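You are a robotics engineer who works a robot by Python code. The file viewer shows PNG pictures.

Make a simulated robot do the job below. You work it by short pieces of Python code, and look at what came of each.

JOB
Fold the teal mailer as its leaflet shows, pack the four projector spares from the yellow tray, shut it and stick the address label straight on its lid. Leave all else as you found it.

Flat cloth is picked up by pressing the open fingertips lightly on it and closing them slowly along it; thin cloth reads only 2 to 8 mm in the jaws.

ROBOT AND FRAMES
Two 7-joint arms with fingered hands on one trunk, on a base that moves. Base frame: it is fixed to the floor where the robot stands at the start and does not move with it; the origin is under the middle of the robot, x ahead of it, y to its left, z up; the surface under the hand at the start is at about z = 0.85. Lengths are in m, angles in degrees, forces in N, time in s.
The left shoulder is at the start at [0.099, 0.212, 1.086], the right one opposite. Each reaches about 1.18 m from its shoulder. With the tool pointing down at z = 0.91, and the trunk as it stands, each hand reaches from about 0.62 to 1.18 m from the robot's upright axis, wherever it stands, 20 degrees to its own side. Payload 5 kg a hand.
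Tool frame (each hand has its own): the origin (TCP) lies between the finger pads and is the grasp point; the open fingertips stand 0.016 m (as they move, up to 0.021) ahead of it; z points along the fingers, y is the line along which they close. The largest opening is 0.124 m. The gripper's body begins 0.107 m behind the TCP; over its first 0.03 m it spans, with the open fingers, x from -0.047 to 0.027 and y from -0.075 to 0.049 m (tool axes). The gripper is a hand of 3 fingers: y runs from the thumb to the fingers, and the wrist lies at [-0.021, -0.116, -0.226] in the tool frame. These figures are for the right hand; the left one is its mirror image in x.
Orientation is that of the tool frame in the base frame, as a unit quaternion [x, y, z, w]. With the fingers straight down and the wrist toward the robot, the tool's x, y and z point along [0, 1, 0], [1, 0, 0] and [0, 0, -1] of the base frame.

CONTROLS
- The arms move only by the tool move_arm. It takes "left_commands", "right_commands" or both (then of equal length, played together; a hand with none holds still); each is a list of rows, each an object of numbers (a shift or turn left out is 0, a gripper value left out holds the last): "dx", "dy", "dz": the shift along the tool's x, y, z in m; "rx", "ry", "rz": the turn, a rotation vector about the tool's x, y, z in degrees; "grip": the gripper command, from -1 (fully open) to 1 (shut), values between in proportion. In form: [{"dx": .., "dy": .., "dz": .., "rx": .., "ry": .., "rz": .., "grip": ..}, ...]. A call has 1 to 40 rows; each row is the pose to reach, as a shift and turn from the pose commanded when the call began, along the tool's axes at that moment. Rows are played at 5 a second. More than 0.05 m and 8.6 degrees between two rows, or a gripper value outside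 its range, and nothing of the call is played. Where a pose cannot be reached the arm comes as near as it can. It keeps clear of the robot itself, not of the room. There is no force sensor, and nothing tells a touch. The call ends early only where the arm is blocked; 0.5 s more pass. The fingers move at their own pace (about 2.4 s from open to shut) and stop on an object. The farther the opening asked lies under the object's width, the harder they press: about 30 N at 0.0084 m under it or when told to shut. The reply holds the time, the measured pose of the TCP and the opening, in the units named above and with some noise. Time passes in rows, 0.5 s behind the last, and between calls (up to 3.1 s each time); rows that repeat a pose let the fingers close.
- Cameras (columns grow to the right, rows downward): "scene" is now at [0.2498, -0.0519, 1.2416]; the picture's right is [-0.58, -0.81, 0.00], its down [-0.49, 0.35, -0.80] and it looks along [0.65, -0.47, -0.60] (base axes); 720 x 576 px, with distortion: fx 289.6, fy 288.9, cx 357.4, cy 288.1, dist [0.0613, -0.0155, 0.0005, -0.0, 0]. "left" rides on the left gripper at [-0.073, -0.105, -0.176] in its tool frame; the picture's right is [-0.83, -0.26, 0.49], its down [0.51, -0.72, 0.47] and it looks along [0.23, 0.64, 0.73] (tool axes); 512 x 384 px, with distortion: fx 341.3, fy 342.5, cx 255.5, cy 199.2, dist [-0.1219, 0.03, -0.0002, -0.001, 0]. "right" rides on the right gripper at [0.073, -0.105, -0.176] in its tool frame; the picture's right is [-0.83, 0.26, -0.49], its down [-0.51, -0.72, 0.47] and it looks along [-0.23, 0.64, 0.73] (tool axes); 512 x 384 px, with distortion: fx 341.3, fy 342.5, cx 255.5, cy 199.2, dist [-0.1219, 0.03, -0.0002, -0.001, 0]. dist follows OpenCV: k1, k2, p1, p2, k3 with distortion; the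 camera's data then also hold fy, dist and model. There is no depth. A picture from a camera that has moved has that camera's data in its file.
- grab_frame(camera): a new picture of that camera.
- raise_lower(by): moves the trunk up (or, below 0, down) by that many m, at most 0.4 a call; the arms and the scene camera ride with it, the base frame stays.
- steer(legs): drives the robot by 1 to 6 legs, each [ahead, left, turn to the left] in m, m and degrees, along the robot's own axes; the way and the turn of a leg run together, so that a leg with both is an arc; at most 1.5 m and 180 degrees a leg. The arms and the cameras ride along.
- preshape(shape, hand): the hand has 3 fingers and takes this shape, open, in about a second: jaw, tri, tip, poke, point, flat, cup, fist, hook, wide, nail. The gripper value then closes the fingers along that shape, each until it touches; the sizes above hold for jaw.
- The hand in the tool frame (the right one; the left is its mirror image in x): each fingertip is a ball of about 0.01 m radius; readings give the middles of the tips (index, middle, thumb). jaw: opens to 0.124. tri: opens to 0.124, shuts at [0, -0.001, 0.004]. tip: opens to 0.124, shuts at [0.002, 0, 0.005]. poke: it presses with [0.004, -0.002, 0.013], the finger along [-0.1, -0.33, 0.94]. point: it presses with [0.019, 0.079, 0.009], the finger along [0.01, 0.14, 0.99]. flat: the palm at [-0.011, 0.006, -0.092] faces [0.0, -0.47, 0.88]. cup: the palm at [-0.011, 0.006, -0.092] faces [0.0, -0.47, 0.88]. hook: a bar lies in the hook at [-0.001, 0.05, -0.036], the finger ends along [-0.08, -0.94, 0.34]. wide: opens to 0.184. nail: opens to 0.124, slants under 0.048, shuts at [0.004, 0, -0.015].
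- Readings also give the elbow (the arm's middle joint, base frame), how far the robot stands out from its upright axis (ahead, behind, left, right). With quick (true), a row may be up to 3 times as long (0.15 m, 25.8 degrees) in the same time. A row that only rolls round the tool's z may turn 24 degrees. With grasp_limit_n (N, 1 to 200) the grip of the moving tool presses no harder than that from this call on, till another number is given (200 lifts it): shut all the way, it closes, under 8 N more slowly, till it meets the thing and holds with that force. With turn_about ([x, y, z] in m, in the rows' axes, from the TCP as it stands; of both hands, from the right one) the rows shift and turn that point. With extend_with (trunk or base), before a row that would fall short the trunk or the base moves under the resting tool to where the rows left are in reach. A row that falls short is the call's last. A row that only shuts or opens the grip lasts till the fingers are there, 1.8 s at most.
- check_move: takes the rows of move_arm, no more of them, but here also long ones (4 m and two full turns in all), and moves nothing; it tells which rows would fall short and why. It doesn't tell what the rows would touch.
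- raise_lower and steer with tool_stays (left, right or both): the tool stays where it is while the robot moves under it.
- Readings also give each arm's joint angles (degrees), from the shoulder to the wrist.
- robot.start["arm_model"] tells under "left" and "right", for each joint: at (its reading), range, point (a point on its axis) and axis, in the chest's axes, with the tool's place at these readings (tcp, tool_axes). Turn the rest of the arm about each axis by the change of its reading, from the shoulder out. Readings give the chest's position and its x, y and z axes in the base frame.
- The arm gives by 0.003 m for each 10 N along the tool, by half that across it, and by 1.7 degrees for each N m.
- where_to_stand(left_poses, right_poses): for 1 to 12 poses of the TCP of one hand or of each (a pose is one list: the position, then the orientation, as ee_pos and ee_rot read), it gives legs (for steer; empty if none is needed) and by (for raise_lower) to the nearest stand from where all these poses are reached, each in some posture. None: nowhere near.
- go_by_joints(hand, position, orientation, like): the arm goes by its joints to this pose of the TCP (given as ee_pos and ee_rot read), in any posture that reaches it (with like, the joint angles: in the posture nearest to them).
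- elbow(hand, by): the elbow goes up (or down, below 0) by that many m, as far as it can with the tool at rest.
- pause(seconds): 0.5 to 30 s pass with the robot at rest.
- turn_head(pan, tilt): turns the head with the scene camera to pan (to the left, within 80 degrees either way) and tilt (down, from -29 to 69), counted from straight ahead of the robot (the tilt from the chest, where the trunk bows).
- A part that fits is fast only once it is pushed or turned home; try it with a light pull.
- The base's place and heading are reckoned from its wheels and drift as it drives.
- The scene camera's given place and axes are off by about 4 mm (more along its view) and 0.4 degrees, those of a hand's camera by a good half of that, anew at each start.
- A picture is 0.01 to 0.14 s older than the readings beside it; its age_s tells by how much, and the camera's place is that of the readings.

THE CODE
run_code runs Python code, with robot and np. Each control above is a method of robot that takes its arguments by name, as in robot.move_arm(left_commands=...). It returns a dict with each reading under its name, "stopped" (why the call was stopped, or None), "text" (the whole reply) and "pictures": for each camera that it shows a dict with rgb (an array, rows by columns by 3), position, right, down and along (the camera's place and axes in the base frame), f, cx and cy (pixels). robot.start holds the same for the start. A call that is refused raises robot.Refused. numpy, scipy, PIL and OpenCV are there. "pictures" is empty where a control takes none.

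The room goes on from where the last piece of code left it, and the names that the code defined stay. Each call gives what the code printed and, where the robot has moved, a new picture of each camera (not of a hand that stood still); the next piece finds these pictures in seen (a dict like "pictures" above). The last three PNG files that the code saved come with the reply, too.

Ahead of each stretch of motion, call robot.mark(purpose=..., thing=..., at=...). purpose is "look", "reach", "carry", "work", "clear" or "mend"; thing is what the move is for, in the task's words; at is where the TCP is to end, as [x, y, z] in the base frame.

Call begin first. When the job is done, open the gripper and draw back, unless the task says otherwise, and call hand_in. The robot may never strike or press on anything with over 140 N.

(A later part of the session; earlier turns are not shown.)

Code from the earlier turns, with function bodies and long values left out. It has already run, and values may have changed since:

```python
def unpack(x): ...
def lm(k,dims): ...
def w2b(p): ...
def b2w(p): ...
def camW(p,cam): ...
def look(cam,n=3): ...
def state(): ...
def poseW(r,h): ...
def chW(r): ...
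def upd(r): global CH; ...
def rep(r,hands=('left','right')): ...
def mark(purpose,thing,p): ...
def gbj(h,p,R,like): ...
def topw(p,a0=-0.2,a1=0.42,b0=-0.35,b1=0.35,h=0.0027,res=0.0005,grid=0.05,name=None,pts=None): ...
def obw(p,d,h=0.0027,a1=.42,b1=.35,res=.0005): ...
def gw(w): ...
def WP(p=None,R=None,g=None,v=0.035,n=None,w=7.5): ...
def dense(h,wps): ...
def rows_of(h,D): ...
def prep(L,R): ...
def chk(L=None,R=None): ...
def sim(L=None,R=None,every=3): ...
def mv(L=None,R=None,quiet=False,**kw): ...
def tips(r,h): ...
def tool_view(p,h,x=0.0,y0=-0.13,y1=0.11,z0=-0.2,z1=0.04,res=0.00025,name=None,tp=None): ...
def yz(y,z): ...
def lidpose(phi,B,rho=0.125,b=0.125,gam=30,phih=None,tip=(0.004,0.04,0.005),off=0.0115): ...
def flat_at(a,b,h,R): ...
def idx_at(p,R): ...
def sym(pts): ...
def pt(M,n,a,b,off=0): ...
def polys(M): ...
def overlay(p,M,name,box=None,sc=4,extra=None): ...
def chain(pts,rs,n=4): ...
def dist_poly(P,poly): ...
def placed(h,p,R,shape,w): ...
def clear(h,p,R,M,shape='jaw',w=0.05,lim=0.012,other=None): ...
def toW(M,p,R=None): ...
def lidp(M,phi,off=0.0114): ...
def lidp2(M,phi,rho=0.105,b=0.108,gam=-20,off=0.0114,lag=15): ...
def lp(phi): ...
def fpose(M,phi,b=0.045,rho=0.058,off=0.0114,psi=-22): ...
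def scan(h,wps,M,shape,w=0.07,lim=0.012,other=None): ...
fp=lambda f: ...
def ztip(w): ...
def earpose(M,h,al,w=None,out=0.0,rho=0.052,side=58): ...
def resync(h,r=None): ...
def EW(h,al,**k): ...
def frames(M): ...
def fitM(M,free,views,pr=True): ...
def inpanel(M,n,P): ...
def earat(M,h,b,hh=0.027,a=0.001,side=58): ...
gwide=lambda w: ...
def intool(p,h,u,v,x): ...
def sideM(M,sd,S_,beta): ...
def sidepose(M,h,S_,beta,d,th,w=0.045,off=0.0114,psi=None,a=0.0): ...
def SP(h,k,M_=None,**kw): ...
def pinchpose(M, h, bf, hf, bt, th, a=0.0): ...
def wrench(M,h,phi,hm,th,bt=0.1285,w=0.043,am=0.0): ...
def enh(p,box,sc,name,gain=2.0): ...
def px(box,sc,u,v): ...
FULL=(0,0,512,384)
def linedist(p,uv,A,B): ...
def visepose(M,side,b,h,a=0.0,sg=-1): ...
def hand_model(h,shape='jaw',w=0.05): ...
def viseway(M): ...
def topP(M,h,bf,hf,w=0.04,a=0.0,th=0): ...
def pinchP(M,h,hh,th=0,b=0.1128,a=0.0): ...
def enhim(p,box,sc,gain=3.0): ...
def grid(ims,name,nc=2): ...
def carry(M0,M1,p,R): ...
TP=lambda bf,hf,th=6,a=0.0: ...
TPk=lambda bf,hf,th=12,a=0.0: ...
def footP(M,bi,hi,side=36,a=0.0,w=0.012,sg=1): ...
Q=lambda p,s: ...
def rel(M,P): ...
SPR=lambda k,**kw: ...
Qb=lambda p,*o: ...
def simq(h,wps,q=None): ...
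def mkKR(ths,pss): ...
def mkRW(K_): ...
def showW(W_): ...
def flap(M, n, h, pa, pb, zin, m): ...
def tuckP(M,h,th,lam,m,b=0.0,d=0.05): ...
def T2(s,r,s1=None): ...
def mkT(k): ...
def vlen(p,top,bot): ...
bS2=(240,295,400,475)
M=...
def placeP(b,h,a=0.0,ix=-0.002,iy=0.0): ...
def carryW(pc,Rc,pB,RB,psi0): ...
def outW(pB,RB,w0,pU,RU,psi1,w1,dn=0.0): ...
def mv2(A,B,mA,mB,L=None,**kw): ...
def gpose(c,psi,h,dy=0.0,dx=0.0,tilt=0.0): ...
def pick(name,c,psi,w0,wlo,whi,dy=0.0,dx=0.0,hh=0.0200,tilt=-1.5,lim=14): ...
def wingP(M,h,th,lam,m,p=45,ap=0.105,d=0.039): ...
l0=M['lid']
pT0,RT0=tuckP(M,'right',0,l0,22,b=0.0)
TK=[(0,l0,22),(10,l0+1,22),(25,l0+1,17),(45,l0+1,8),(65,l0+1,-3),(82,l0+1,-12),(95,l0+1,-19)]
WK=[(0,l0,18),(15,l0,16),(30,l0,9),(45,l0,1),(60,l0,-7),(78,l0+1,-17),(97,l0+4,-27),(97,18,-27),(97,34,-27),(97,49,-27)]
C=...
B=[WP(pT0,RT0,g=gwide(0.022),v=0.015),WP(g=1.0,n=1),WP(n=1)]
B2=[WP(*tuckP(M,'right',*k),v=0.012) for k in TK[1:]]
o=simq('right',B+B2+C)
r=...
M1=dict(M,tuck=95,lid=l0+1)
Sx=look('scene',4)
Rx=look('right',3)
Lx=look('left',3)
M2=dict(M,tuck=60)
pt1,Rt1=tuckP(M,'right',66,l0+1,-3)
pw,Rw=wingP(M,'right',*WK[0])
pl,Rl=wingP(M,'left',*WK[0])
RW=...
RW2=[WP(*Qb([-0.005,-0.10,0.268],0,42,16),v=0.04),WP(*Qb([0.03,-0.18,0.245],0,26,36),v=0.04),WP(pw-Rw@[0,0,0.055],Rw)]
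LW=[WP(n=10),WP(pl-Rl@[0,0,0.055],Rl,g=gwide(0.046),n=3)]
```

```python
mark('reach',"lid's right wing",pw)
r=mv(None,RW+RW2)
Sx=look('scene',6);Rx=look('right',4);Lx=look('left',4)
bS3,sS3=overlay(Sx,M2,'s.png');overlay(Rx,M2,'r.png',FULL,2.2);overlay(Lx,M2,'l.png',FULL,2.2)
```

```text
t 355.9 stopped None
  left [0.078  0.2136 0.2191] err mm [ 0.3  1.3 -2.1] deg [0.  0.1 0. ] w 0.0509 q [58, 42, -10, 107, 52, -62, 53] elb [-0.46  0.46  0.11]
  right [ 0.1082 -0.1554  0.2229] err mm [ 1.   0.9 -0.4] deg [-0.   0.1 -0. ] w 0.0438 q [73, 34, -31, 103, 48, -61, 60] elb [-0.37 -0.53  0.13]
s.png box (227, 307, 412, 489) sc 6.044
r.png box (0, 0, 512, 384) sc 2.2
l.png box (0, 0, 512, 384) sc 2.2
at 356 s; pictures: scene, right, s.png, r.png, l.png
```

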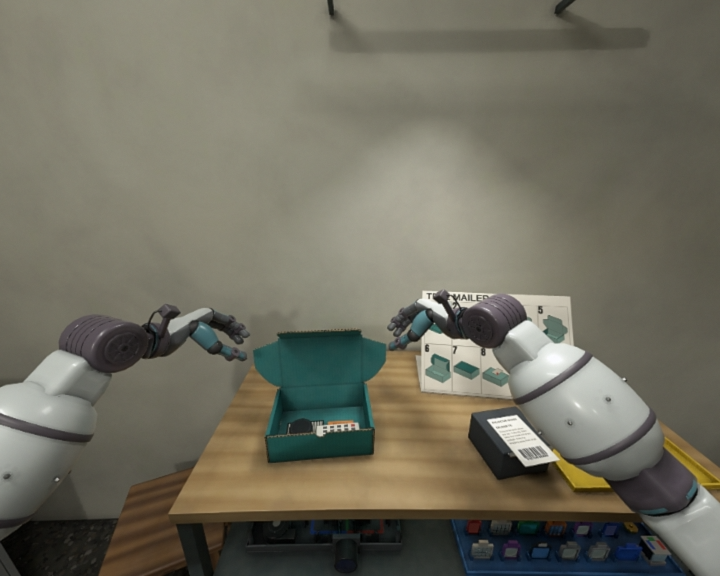

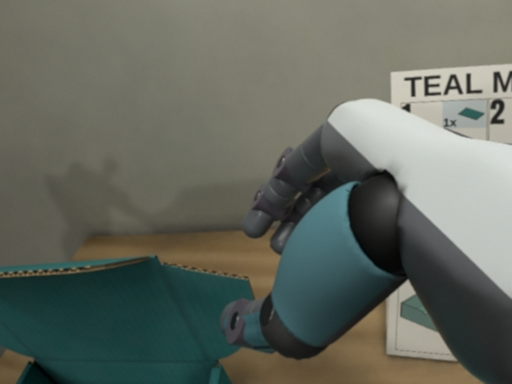

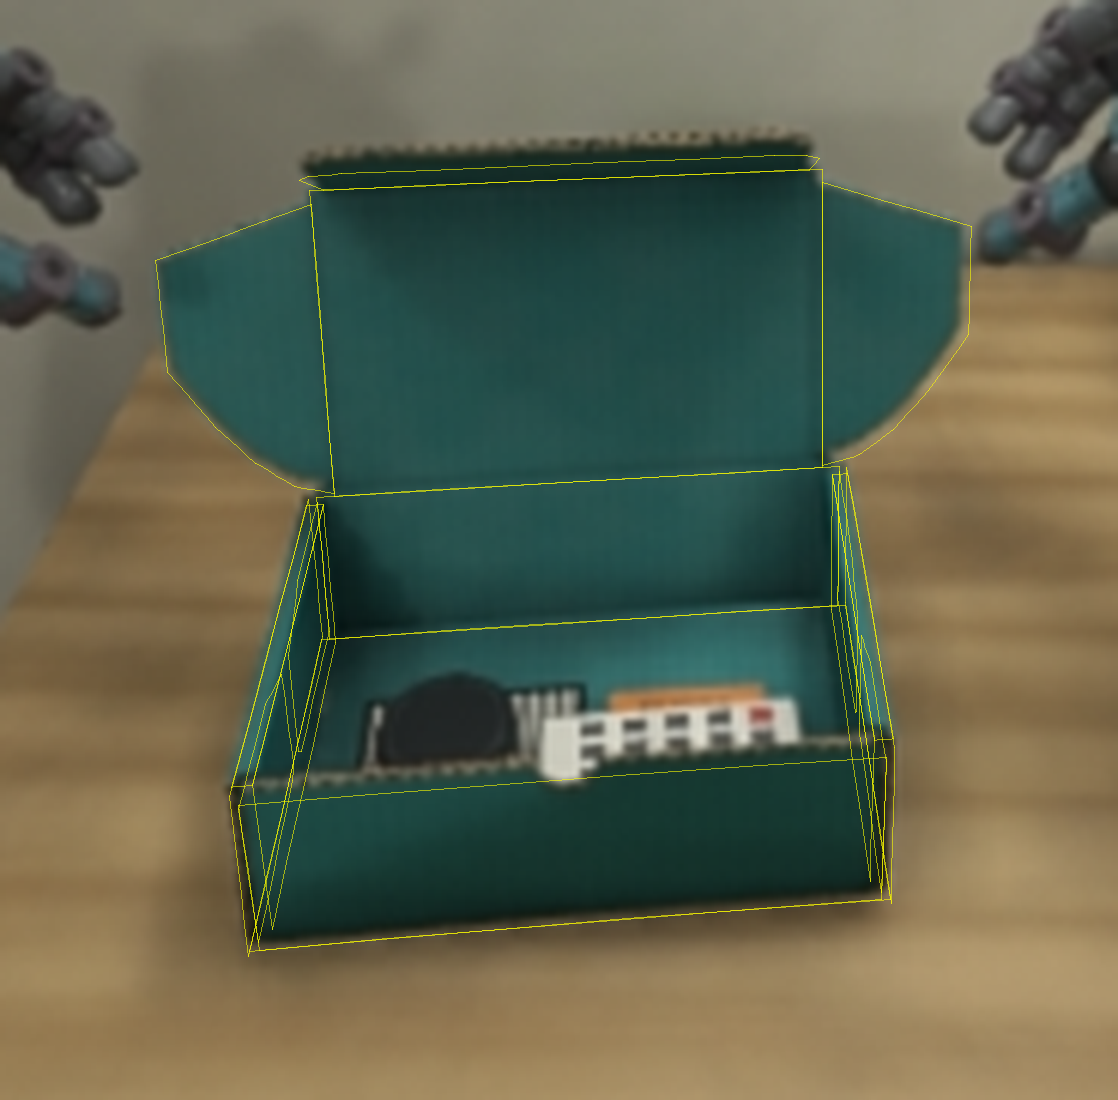

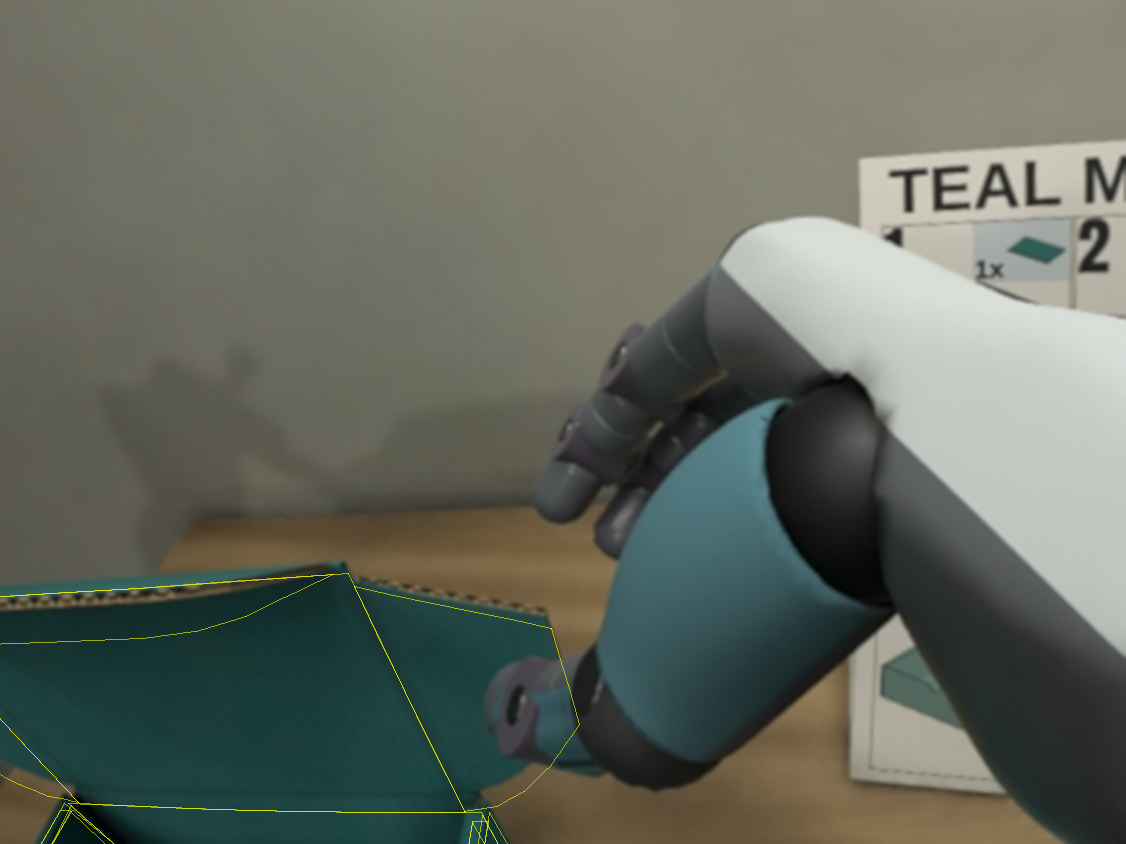

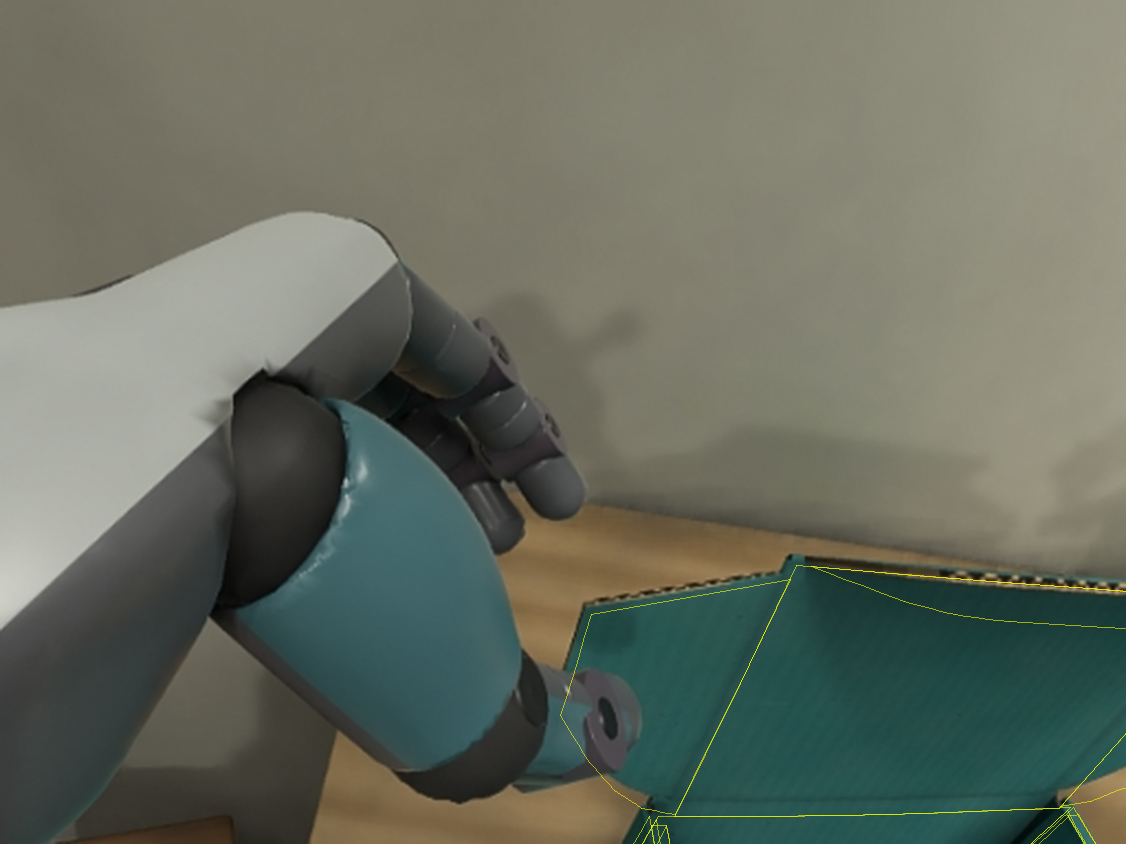

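```python
bR4=(0,235,270,384);bL4=(240,235,512,384)
enh(Rx,bR4,5,'r.png',1.9);enh(Lx,bL4,5,'l.png',1.7);enh(Sx,bS2,6.5,'s.png',1.7)
```

```text
at 356 s; pictures: r.png, l.png, s.png
```

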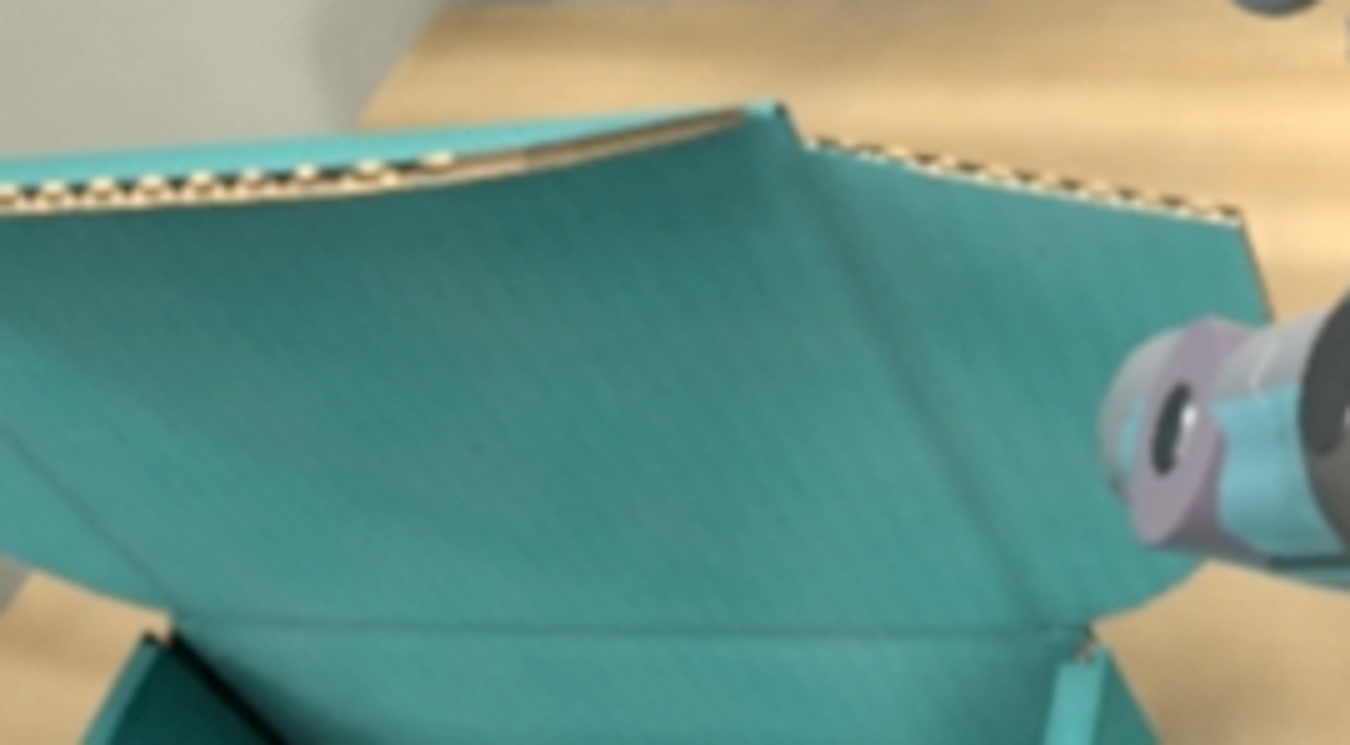

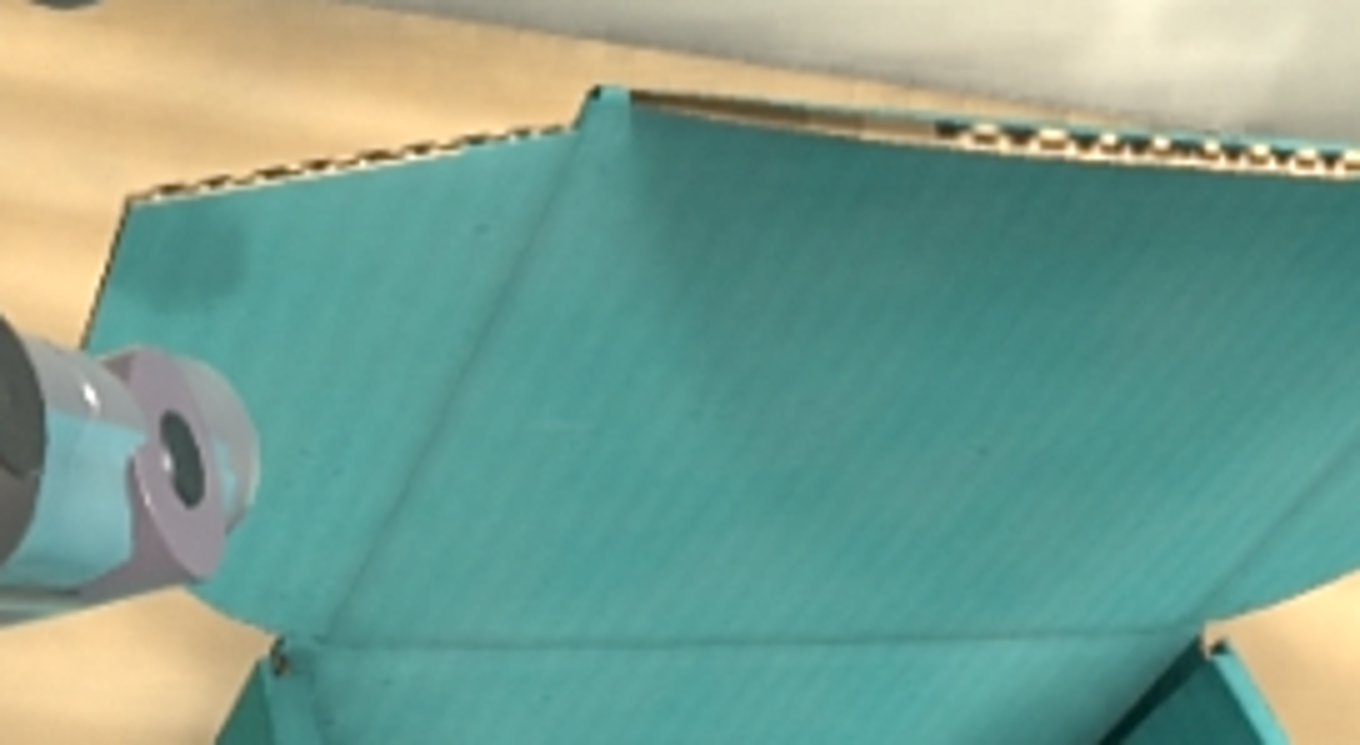

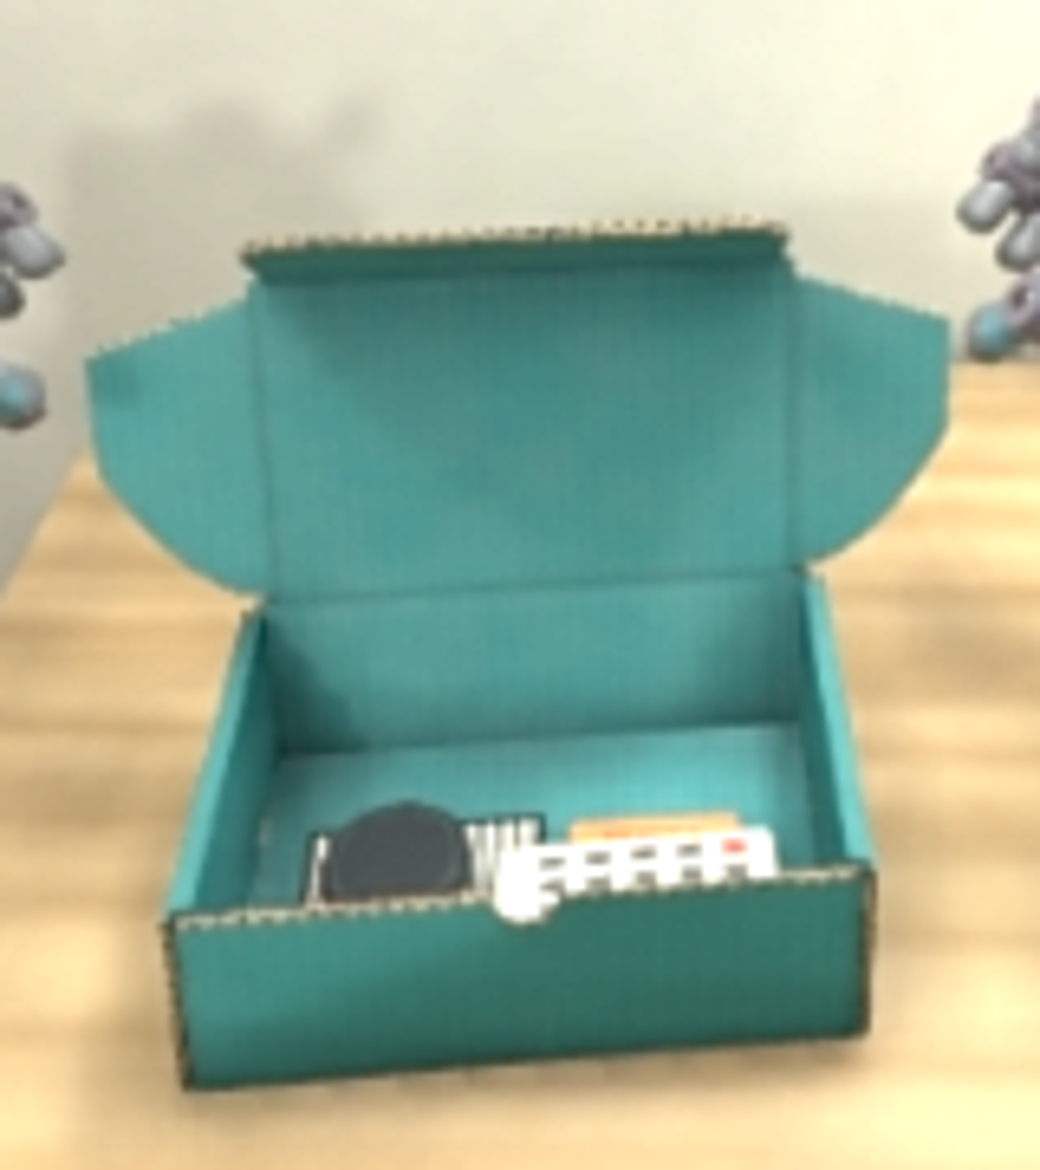

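```python
M=fitM(dict(M,tuck=52),['a','b','yaw','K','lid','wL','wR','tuck','F'],[(Sx,bS2,6.5,[('SL',-0.076,0.1165,187,1088),('SR',-0.076,-0.1165,867,1031),('SL',-0.076,0.19,167,917),('SR',-0.076,-0.19,871,862),('F',-0.1465,0,525,895),
 ('wL',0.2639,0.169,88,360),('wR',0.2639,-0.169,948,319),('lid',0.1485,0.1056,274,603),('lid',0.1485,-0.1056,795,570),('tuck',0.36,0,520,234)]),
 (Lx,bL4,5,[('wL',0.2639,0.169,130,202),('lid',0.292,0.1056,598,90),('lid',0.1485,0.1056,326,646),('lid',0.1485,-0.1056,1192,628),('lid',0.286,0.1056,577,127)]),
 (Rx,bR4,5,[('wR',0.2639,-0.169,1241,218),('lid',0.292,-0.1056,780,106),('lid',0.1485,-0.1056,1040,635),('lid',0.1485,0.1056,180,620),('lid',0.286,-0.1056,803,145)])])
l0=M['lid'];K0=M['K']
WK=[(1,l0,18),(15,l0+.5,16),(30,l0+1,9),(45,l0+1,1),(60,l0+1,-7),(78,l0+2,-17),(98,l0+4,-27)]
for k in WK+[(98,20,-27),(98,36,-27),(98,51,-27)]:
    Mk=dict(M,wL=k[0],wR=k[0],lid=k[1]);oth=placed('left',*wingP(M,'left',*k),'jaw',0.003)
    print(k,[c for c in clear('right',*wingP(M,'right',*k),Mk,'jaw',0.003,0.010,oth) if c[1]!='wR' or c[2]<-2])
```

```text
{'a': 0.0333, 'b': 0.0235, 'yaw': 4.5, 'K': 89.2, 'lid': -1.8, 'wL': -0.2, 'SL': 90, 'F': 86.9, 'eFL': 90, 'eKL': 90, 'eFR': 90, 'eKR': 90, 'TL': 90, 'IL': 90, 'SR': 90, 'TR': 90, 'IR': 90, 'wR': 1.0, 'tuck': 53.5} res [-0.5 -0.2  0.  -0.3 -0.6 -0.   0.   0.1 -0.2 -0.  -1.2 -1.   0.7 -0.8 -0.2 -0.3 -0.2 -0.1 -0.9  0.  -0.   0.1 -0.8  1.  -1.8  0.3 -1.8  0.6  0.4
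 -0.3  0.7  0.2  1.3  0.8  3.   0.1  2.   0.9 -0.5 -1.2]
(1, -1.8, 18) []
(15, -1.3, 16) []
(30, -0.8, 9) []
(45, -0.8, 1) []
(60, -0.8, -7) []
(78, 0.19999999999999996, -17) []
(98, 2.2, -27) [('wrist', 'o_wrist', 12)]
(98, 20, -27) [('wrist', 'o_wrist', 12)]
(98, 36, -27) [('wrist', 'o_wrist', 12)]
(98, 51, -27) [('wrist', 'o_wrist', 12)]
at 356 s; pictures: none, as the robot has not moved
```

```python
WK=[(1,l0,18),(15,l0+.5,15),(30,l0+1,7),(45,l0+1,-2),(60,l0+1,-11),(78,l0+2,-22),(98,l0+4,-34)]
CK=[(98,15,-34),(98,28,-34),(98,40,-34),(98,51,-34)]
def both(f): return f('left'),f('right')
def appr(h):
    p,R=wingP(M,h,*WK[0]);return [WP(p-R@[0,0,0.04],R,g=gwide(0.036),n=2),WP(p,R,g=gwide(0.018),n=3),WP(g=1.0,n=1),WP(n=1)]
fold=lambda h:[WP(*wingP(M,h,*k),v=0.008) for k in WK[1:]]
clos=lambda h:[WP(*wingP(M,h,*k),v=0.012) for k in CK]
for h in ('left','right'):
    scan(h,appr(h)[:2],M,'jaw',0.028,0.002)
    o=simq(h,appr(h)+fold(h)+clos(h))
    for i,(q,e,el) in enumerate(o):
        if i%6==0 or i==len(o)-1 or e>0.002: print('  ',h,i,q.round(0),round(e*1000,1),el.round(2))
k=CK[-1];print(clear('right',*wingP(M,'right',*k),dict(M,wL=98,wR=98,lid=k[1]),'jaw',0.003,0.012,placed('left',*wingP(M,'left',*k),'jaw',0.003)))
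chk(appr('left')+fold('left')+clos('left'),appr('right')+fold('right')+clos('right'))
```

```text
left 0 [ 59.  41. -11. 107.  51. -61.  54.] 0.0 [-0.46  0.46  0.1 ]
   left 6 [ 59.  38. -14. 106.  46. -60.  55.] 0.0 [-0.45  0.44  0.08]
   left 12 [ 59.  28. -15. 115.  16. -89.  87.] 0.0 [-0.42  0.36  0.05]
   left 18 [  59.   14.  -14.  118.   -2. -104.  115.] 0.0 [-0.4   0.25  0.01]
   left 24 [ 39.  17. -17. 126. -19. -72. 127.] 0.0 [-0.55  0.28 -0.05]
   left 29 [ 26.  12. -14. 119. -51. -37. 151.] 0.0 [-0.65  0.24 -0.08]
   right 0 [ 72.  33. -31. 103.  47. -59.  61.] 0.0 [-0.37 -0.52  0.12]
   right 6 [ 71.  30. -33. 101.  42. -57.  61.] 0.0 [-0.37 -0.5   0.11]
   right 12 [ 69.  20. -32. 109.  14. -87.  92.] 0.0 [-0.35 -0.42  0.07]
   right 18 [  66.    7.  -29.  110.   -2. -103.  122.] 0.0 [-0.36 -0.31  0.04]
   right 24 [ 50.  14. -35. 119. -22. -75. 135.] 0.0 [-0.47 -0.37 -0.03]
   right 29 [ 39.  16. -37. 113. -56. -49. 162.] 0.0 [-0.56 -0.39 -0.06]
[('index', 'wR', -2), ('middle', 'SR', 11), ('middle', 'TR', 11), ('middle', 'wR', -2), ('thumb', 'wR', -2)]
30 rows: every row is in reach
left fingertips at the last pose, as now bent (base frame): [[0.789, -0.044, 0.972], [0.791, -0.046, 0.948], [0.741, -0.095, 0.967]]
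right fingertips at the last pose, as now bent (base frame): [[0.723, -0.296, 0.973], [0.726, -0.294, 0.948], [0.707, -0.231, 0.967]]
at 356 s; pictures: scene
```

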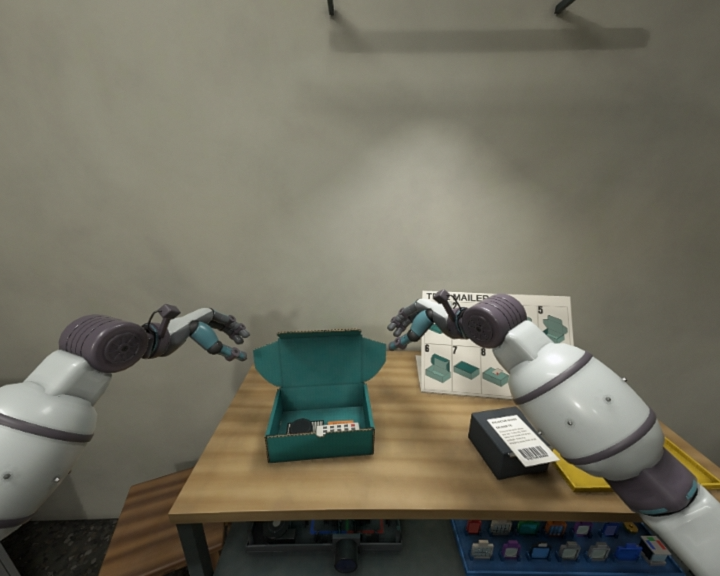

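```python
mark('reach',"lid's wings",wingP(M,'right',*WK[0])[0])
r=mv(appr('left'),appr('right'),grasp_limit_n=14)
print(r['left_fingertips'],r['right_fingertips'])
if max(r['right_width'],r['left_width'])<0.009:
    mark('work',"lid's wings",wingP(M,'right',*WK[-1])[0])
    r=mv(fold('left'),fold('right'));print(r['left_fingertips'],r['right_fingertips'])
M1=dict(M,wL=98,wR=98,lid=l0+4)
Sx=look('scene',4);Rx=look('right',3);Lx=look('left',3)
overlay(Sx,M1,'s.png');overlay(Rx,M1,'r.png',FULL,2.2);overlay(Lx,M1,'l.png',FULL,2.2)
```

```text
t 359.7 stopped None
  left [0.0993 0.1758 0.1854] err mm [-0.2  0.4  0.1] deg [ 0.   0.1 -0.1] w 0.0002 q [59, 38, -14, 105, 46, -60, 55] elb [-0.45  0.44  0.08]
  right [ 0.1206 -0.1145  0.1853] err mm [-1.8  1.6 -0. ] deg [0.3 0.2 0. ] w 0.0014 q [71, 30, -33, 101, 42, -57, 61] elb [-0.37 -0.5   0.11]
[[-0.0087, 0.0078, 0.0044], [0.0165, 0.0073, 0.0051], [-0.0007, -0.0105, 0.0033]] [[0.009, 0.0085, 0.0042], [-0.0143, 0.0076, 0.0051], [0.0004, -0.0114, 0.0035]]
t 362.6 stopped None
  left [0.0564 0.1341 0.1847] err mm [-1.   5.9  0.8] deg [ 1.1 -0.1  0.9] w 0.0005 q [59, 15, -14, 118, -2, -105, 116] elb [-0.4   0.26  0.02]
  right [ 0.0733 -0.0816  0.184 ] err mm [-0.2 -5.5  0.1] deg [-1.1 -0.5 -1. ] w 0.0024 q [69, 12, -35, 110, 2, -103, 129] elb [-0.35 -0.36  0.06]
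[[-0.0088, 0.007, 0.0031], [0.0152, 0.0104, 0.0056], [0.0002, -0.0141, 0.004]] [[0.0068, 0.0076, 0.0042], [-0.0144, 0.0113, 0.0051], [-0.001, -0.0137, 0.0033]]
s.png box (239, 308, 398, 486) sc 6.18
r.png box (0, 0, 512, 384) sc 2.2
l.png box (0, 0, 512, 384) sc 2.2
at 363 s; pictures: scene, right, left, s.png, r.png, l.png
```

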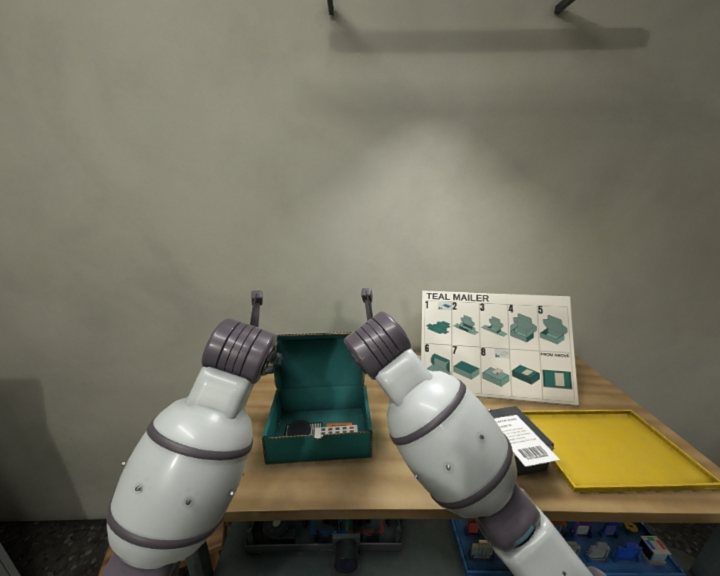

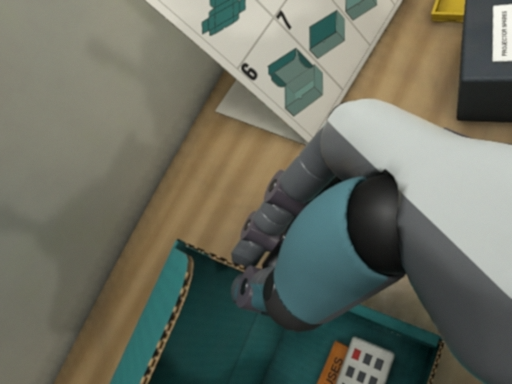

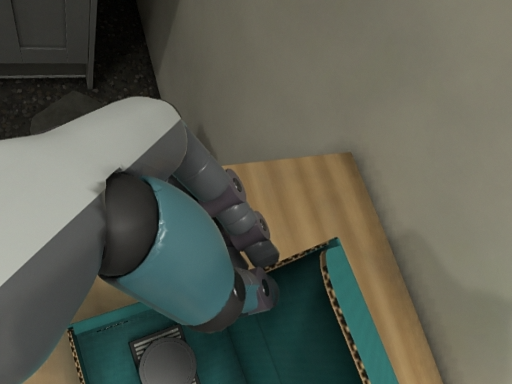

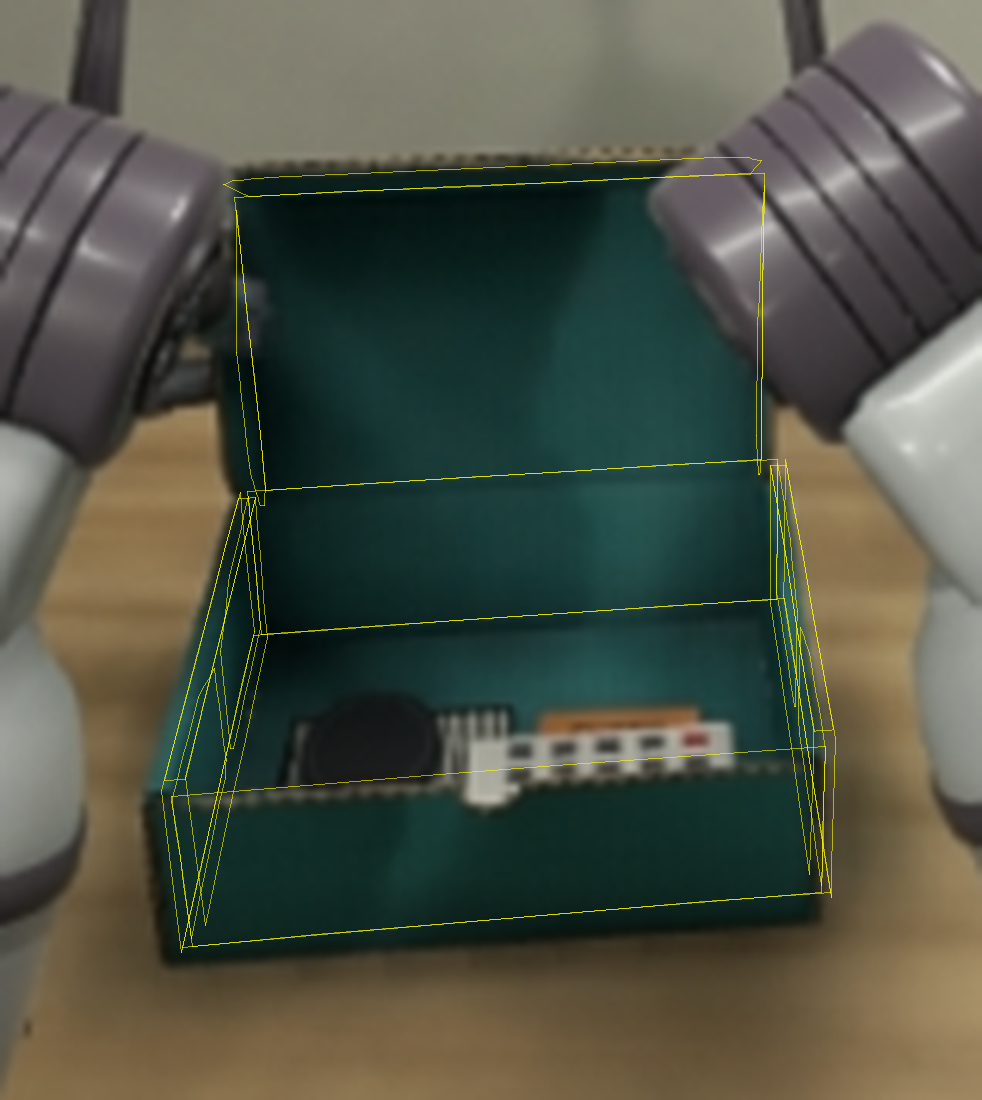

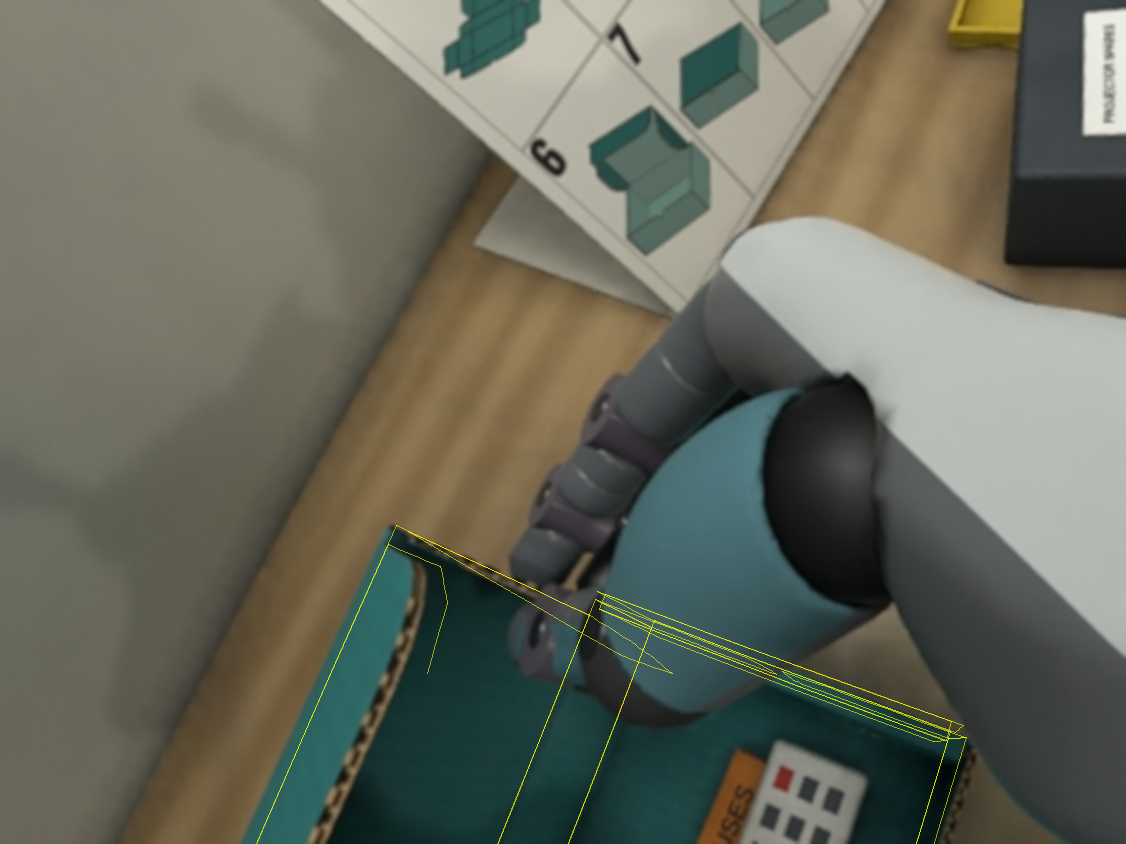

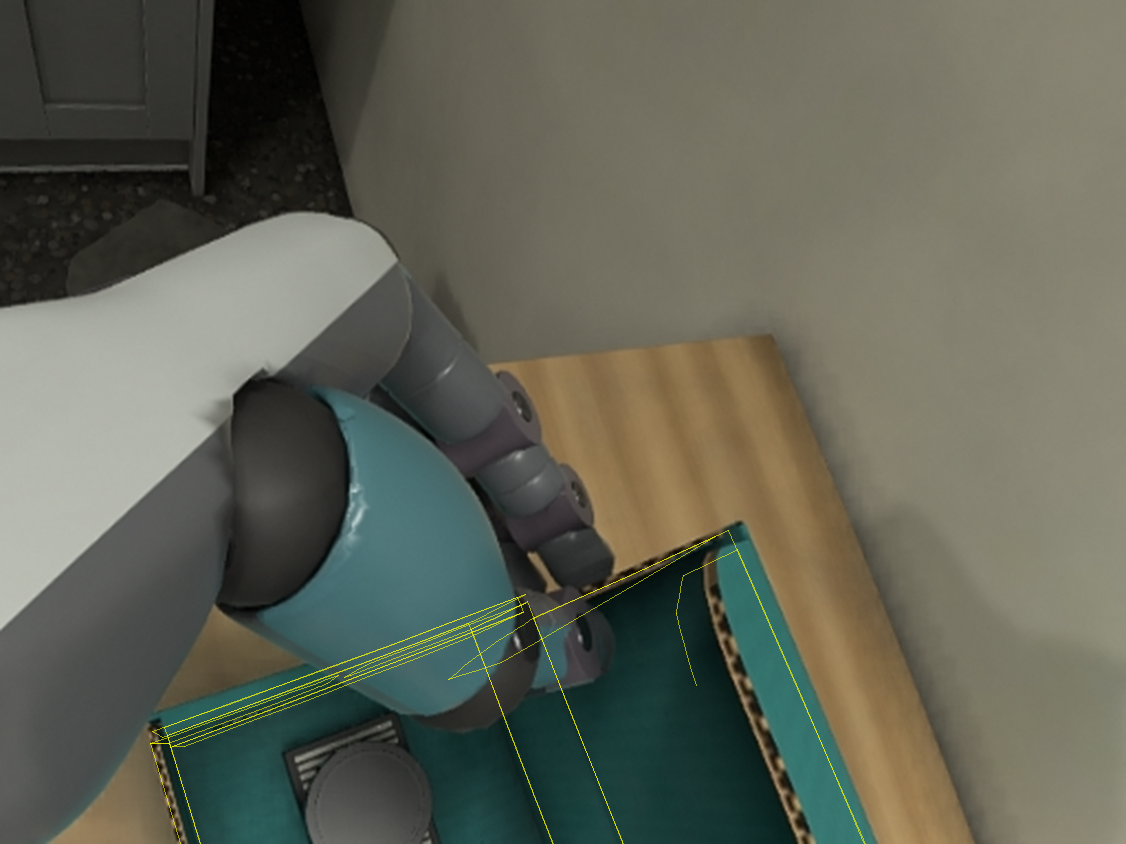

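```python
bR5=(120,220,460,384);bL5=(50,220,400,384)
Sx=look('scene',8);Rx=look('right',6);Lx=look('left',6)
enh(Rx,bR5,4,'r.png',2.2);enh(Lx,bL5,4,'l.png',2.0);enh(Sx,bS2,6.5,'s.png',2.4)
```

```text
at 363 s; pictures: r.png, l.png, s.png
```

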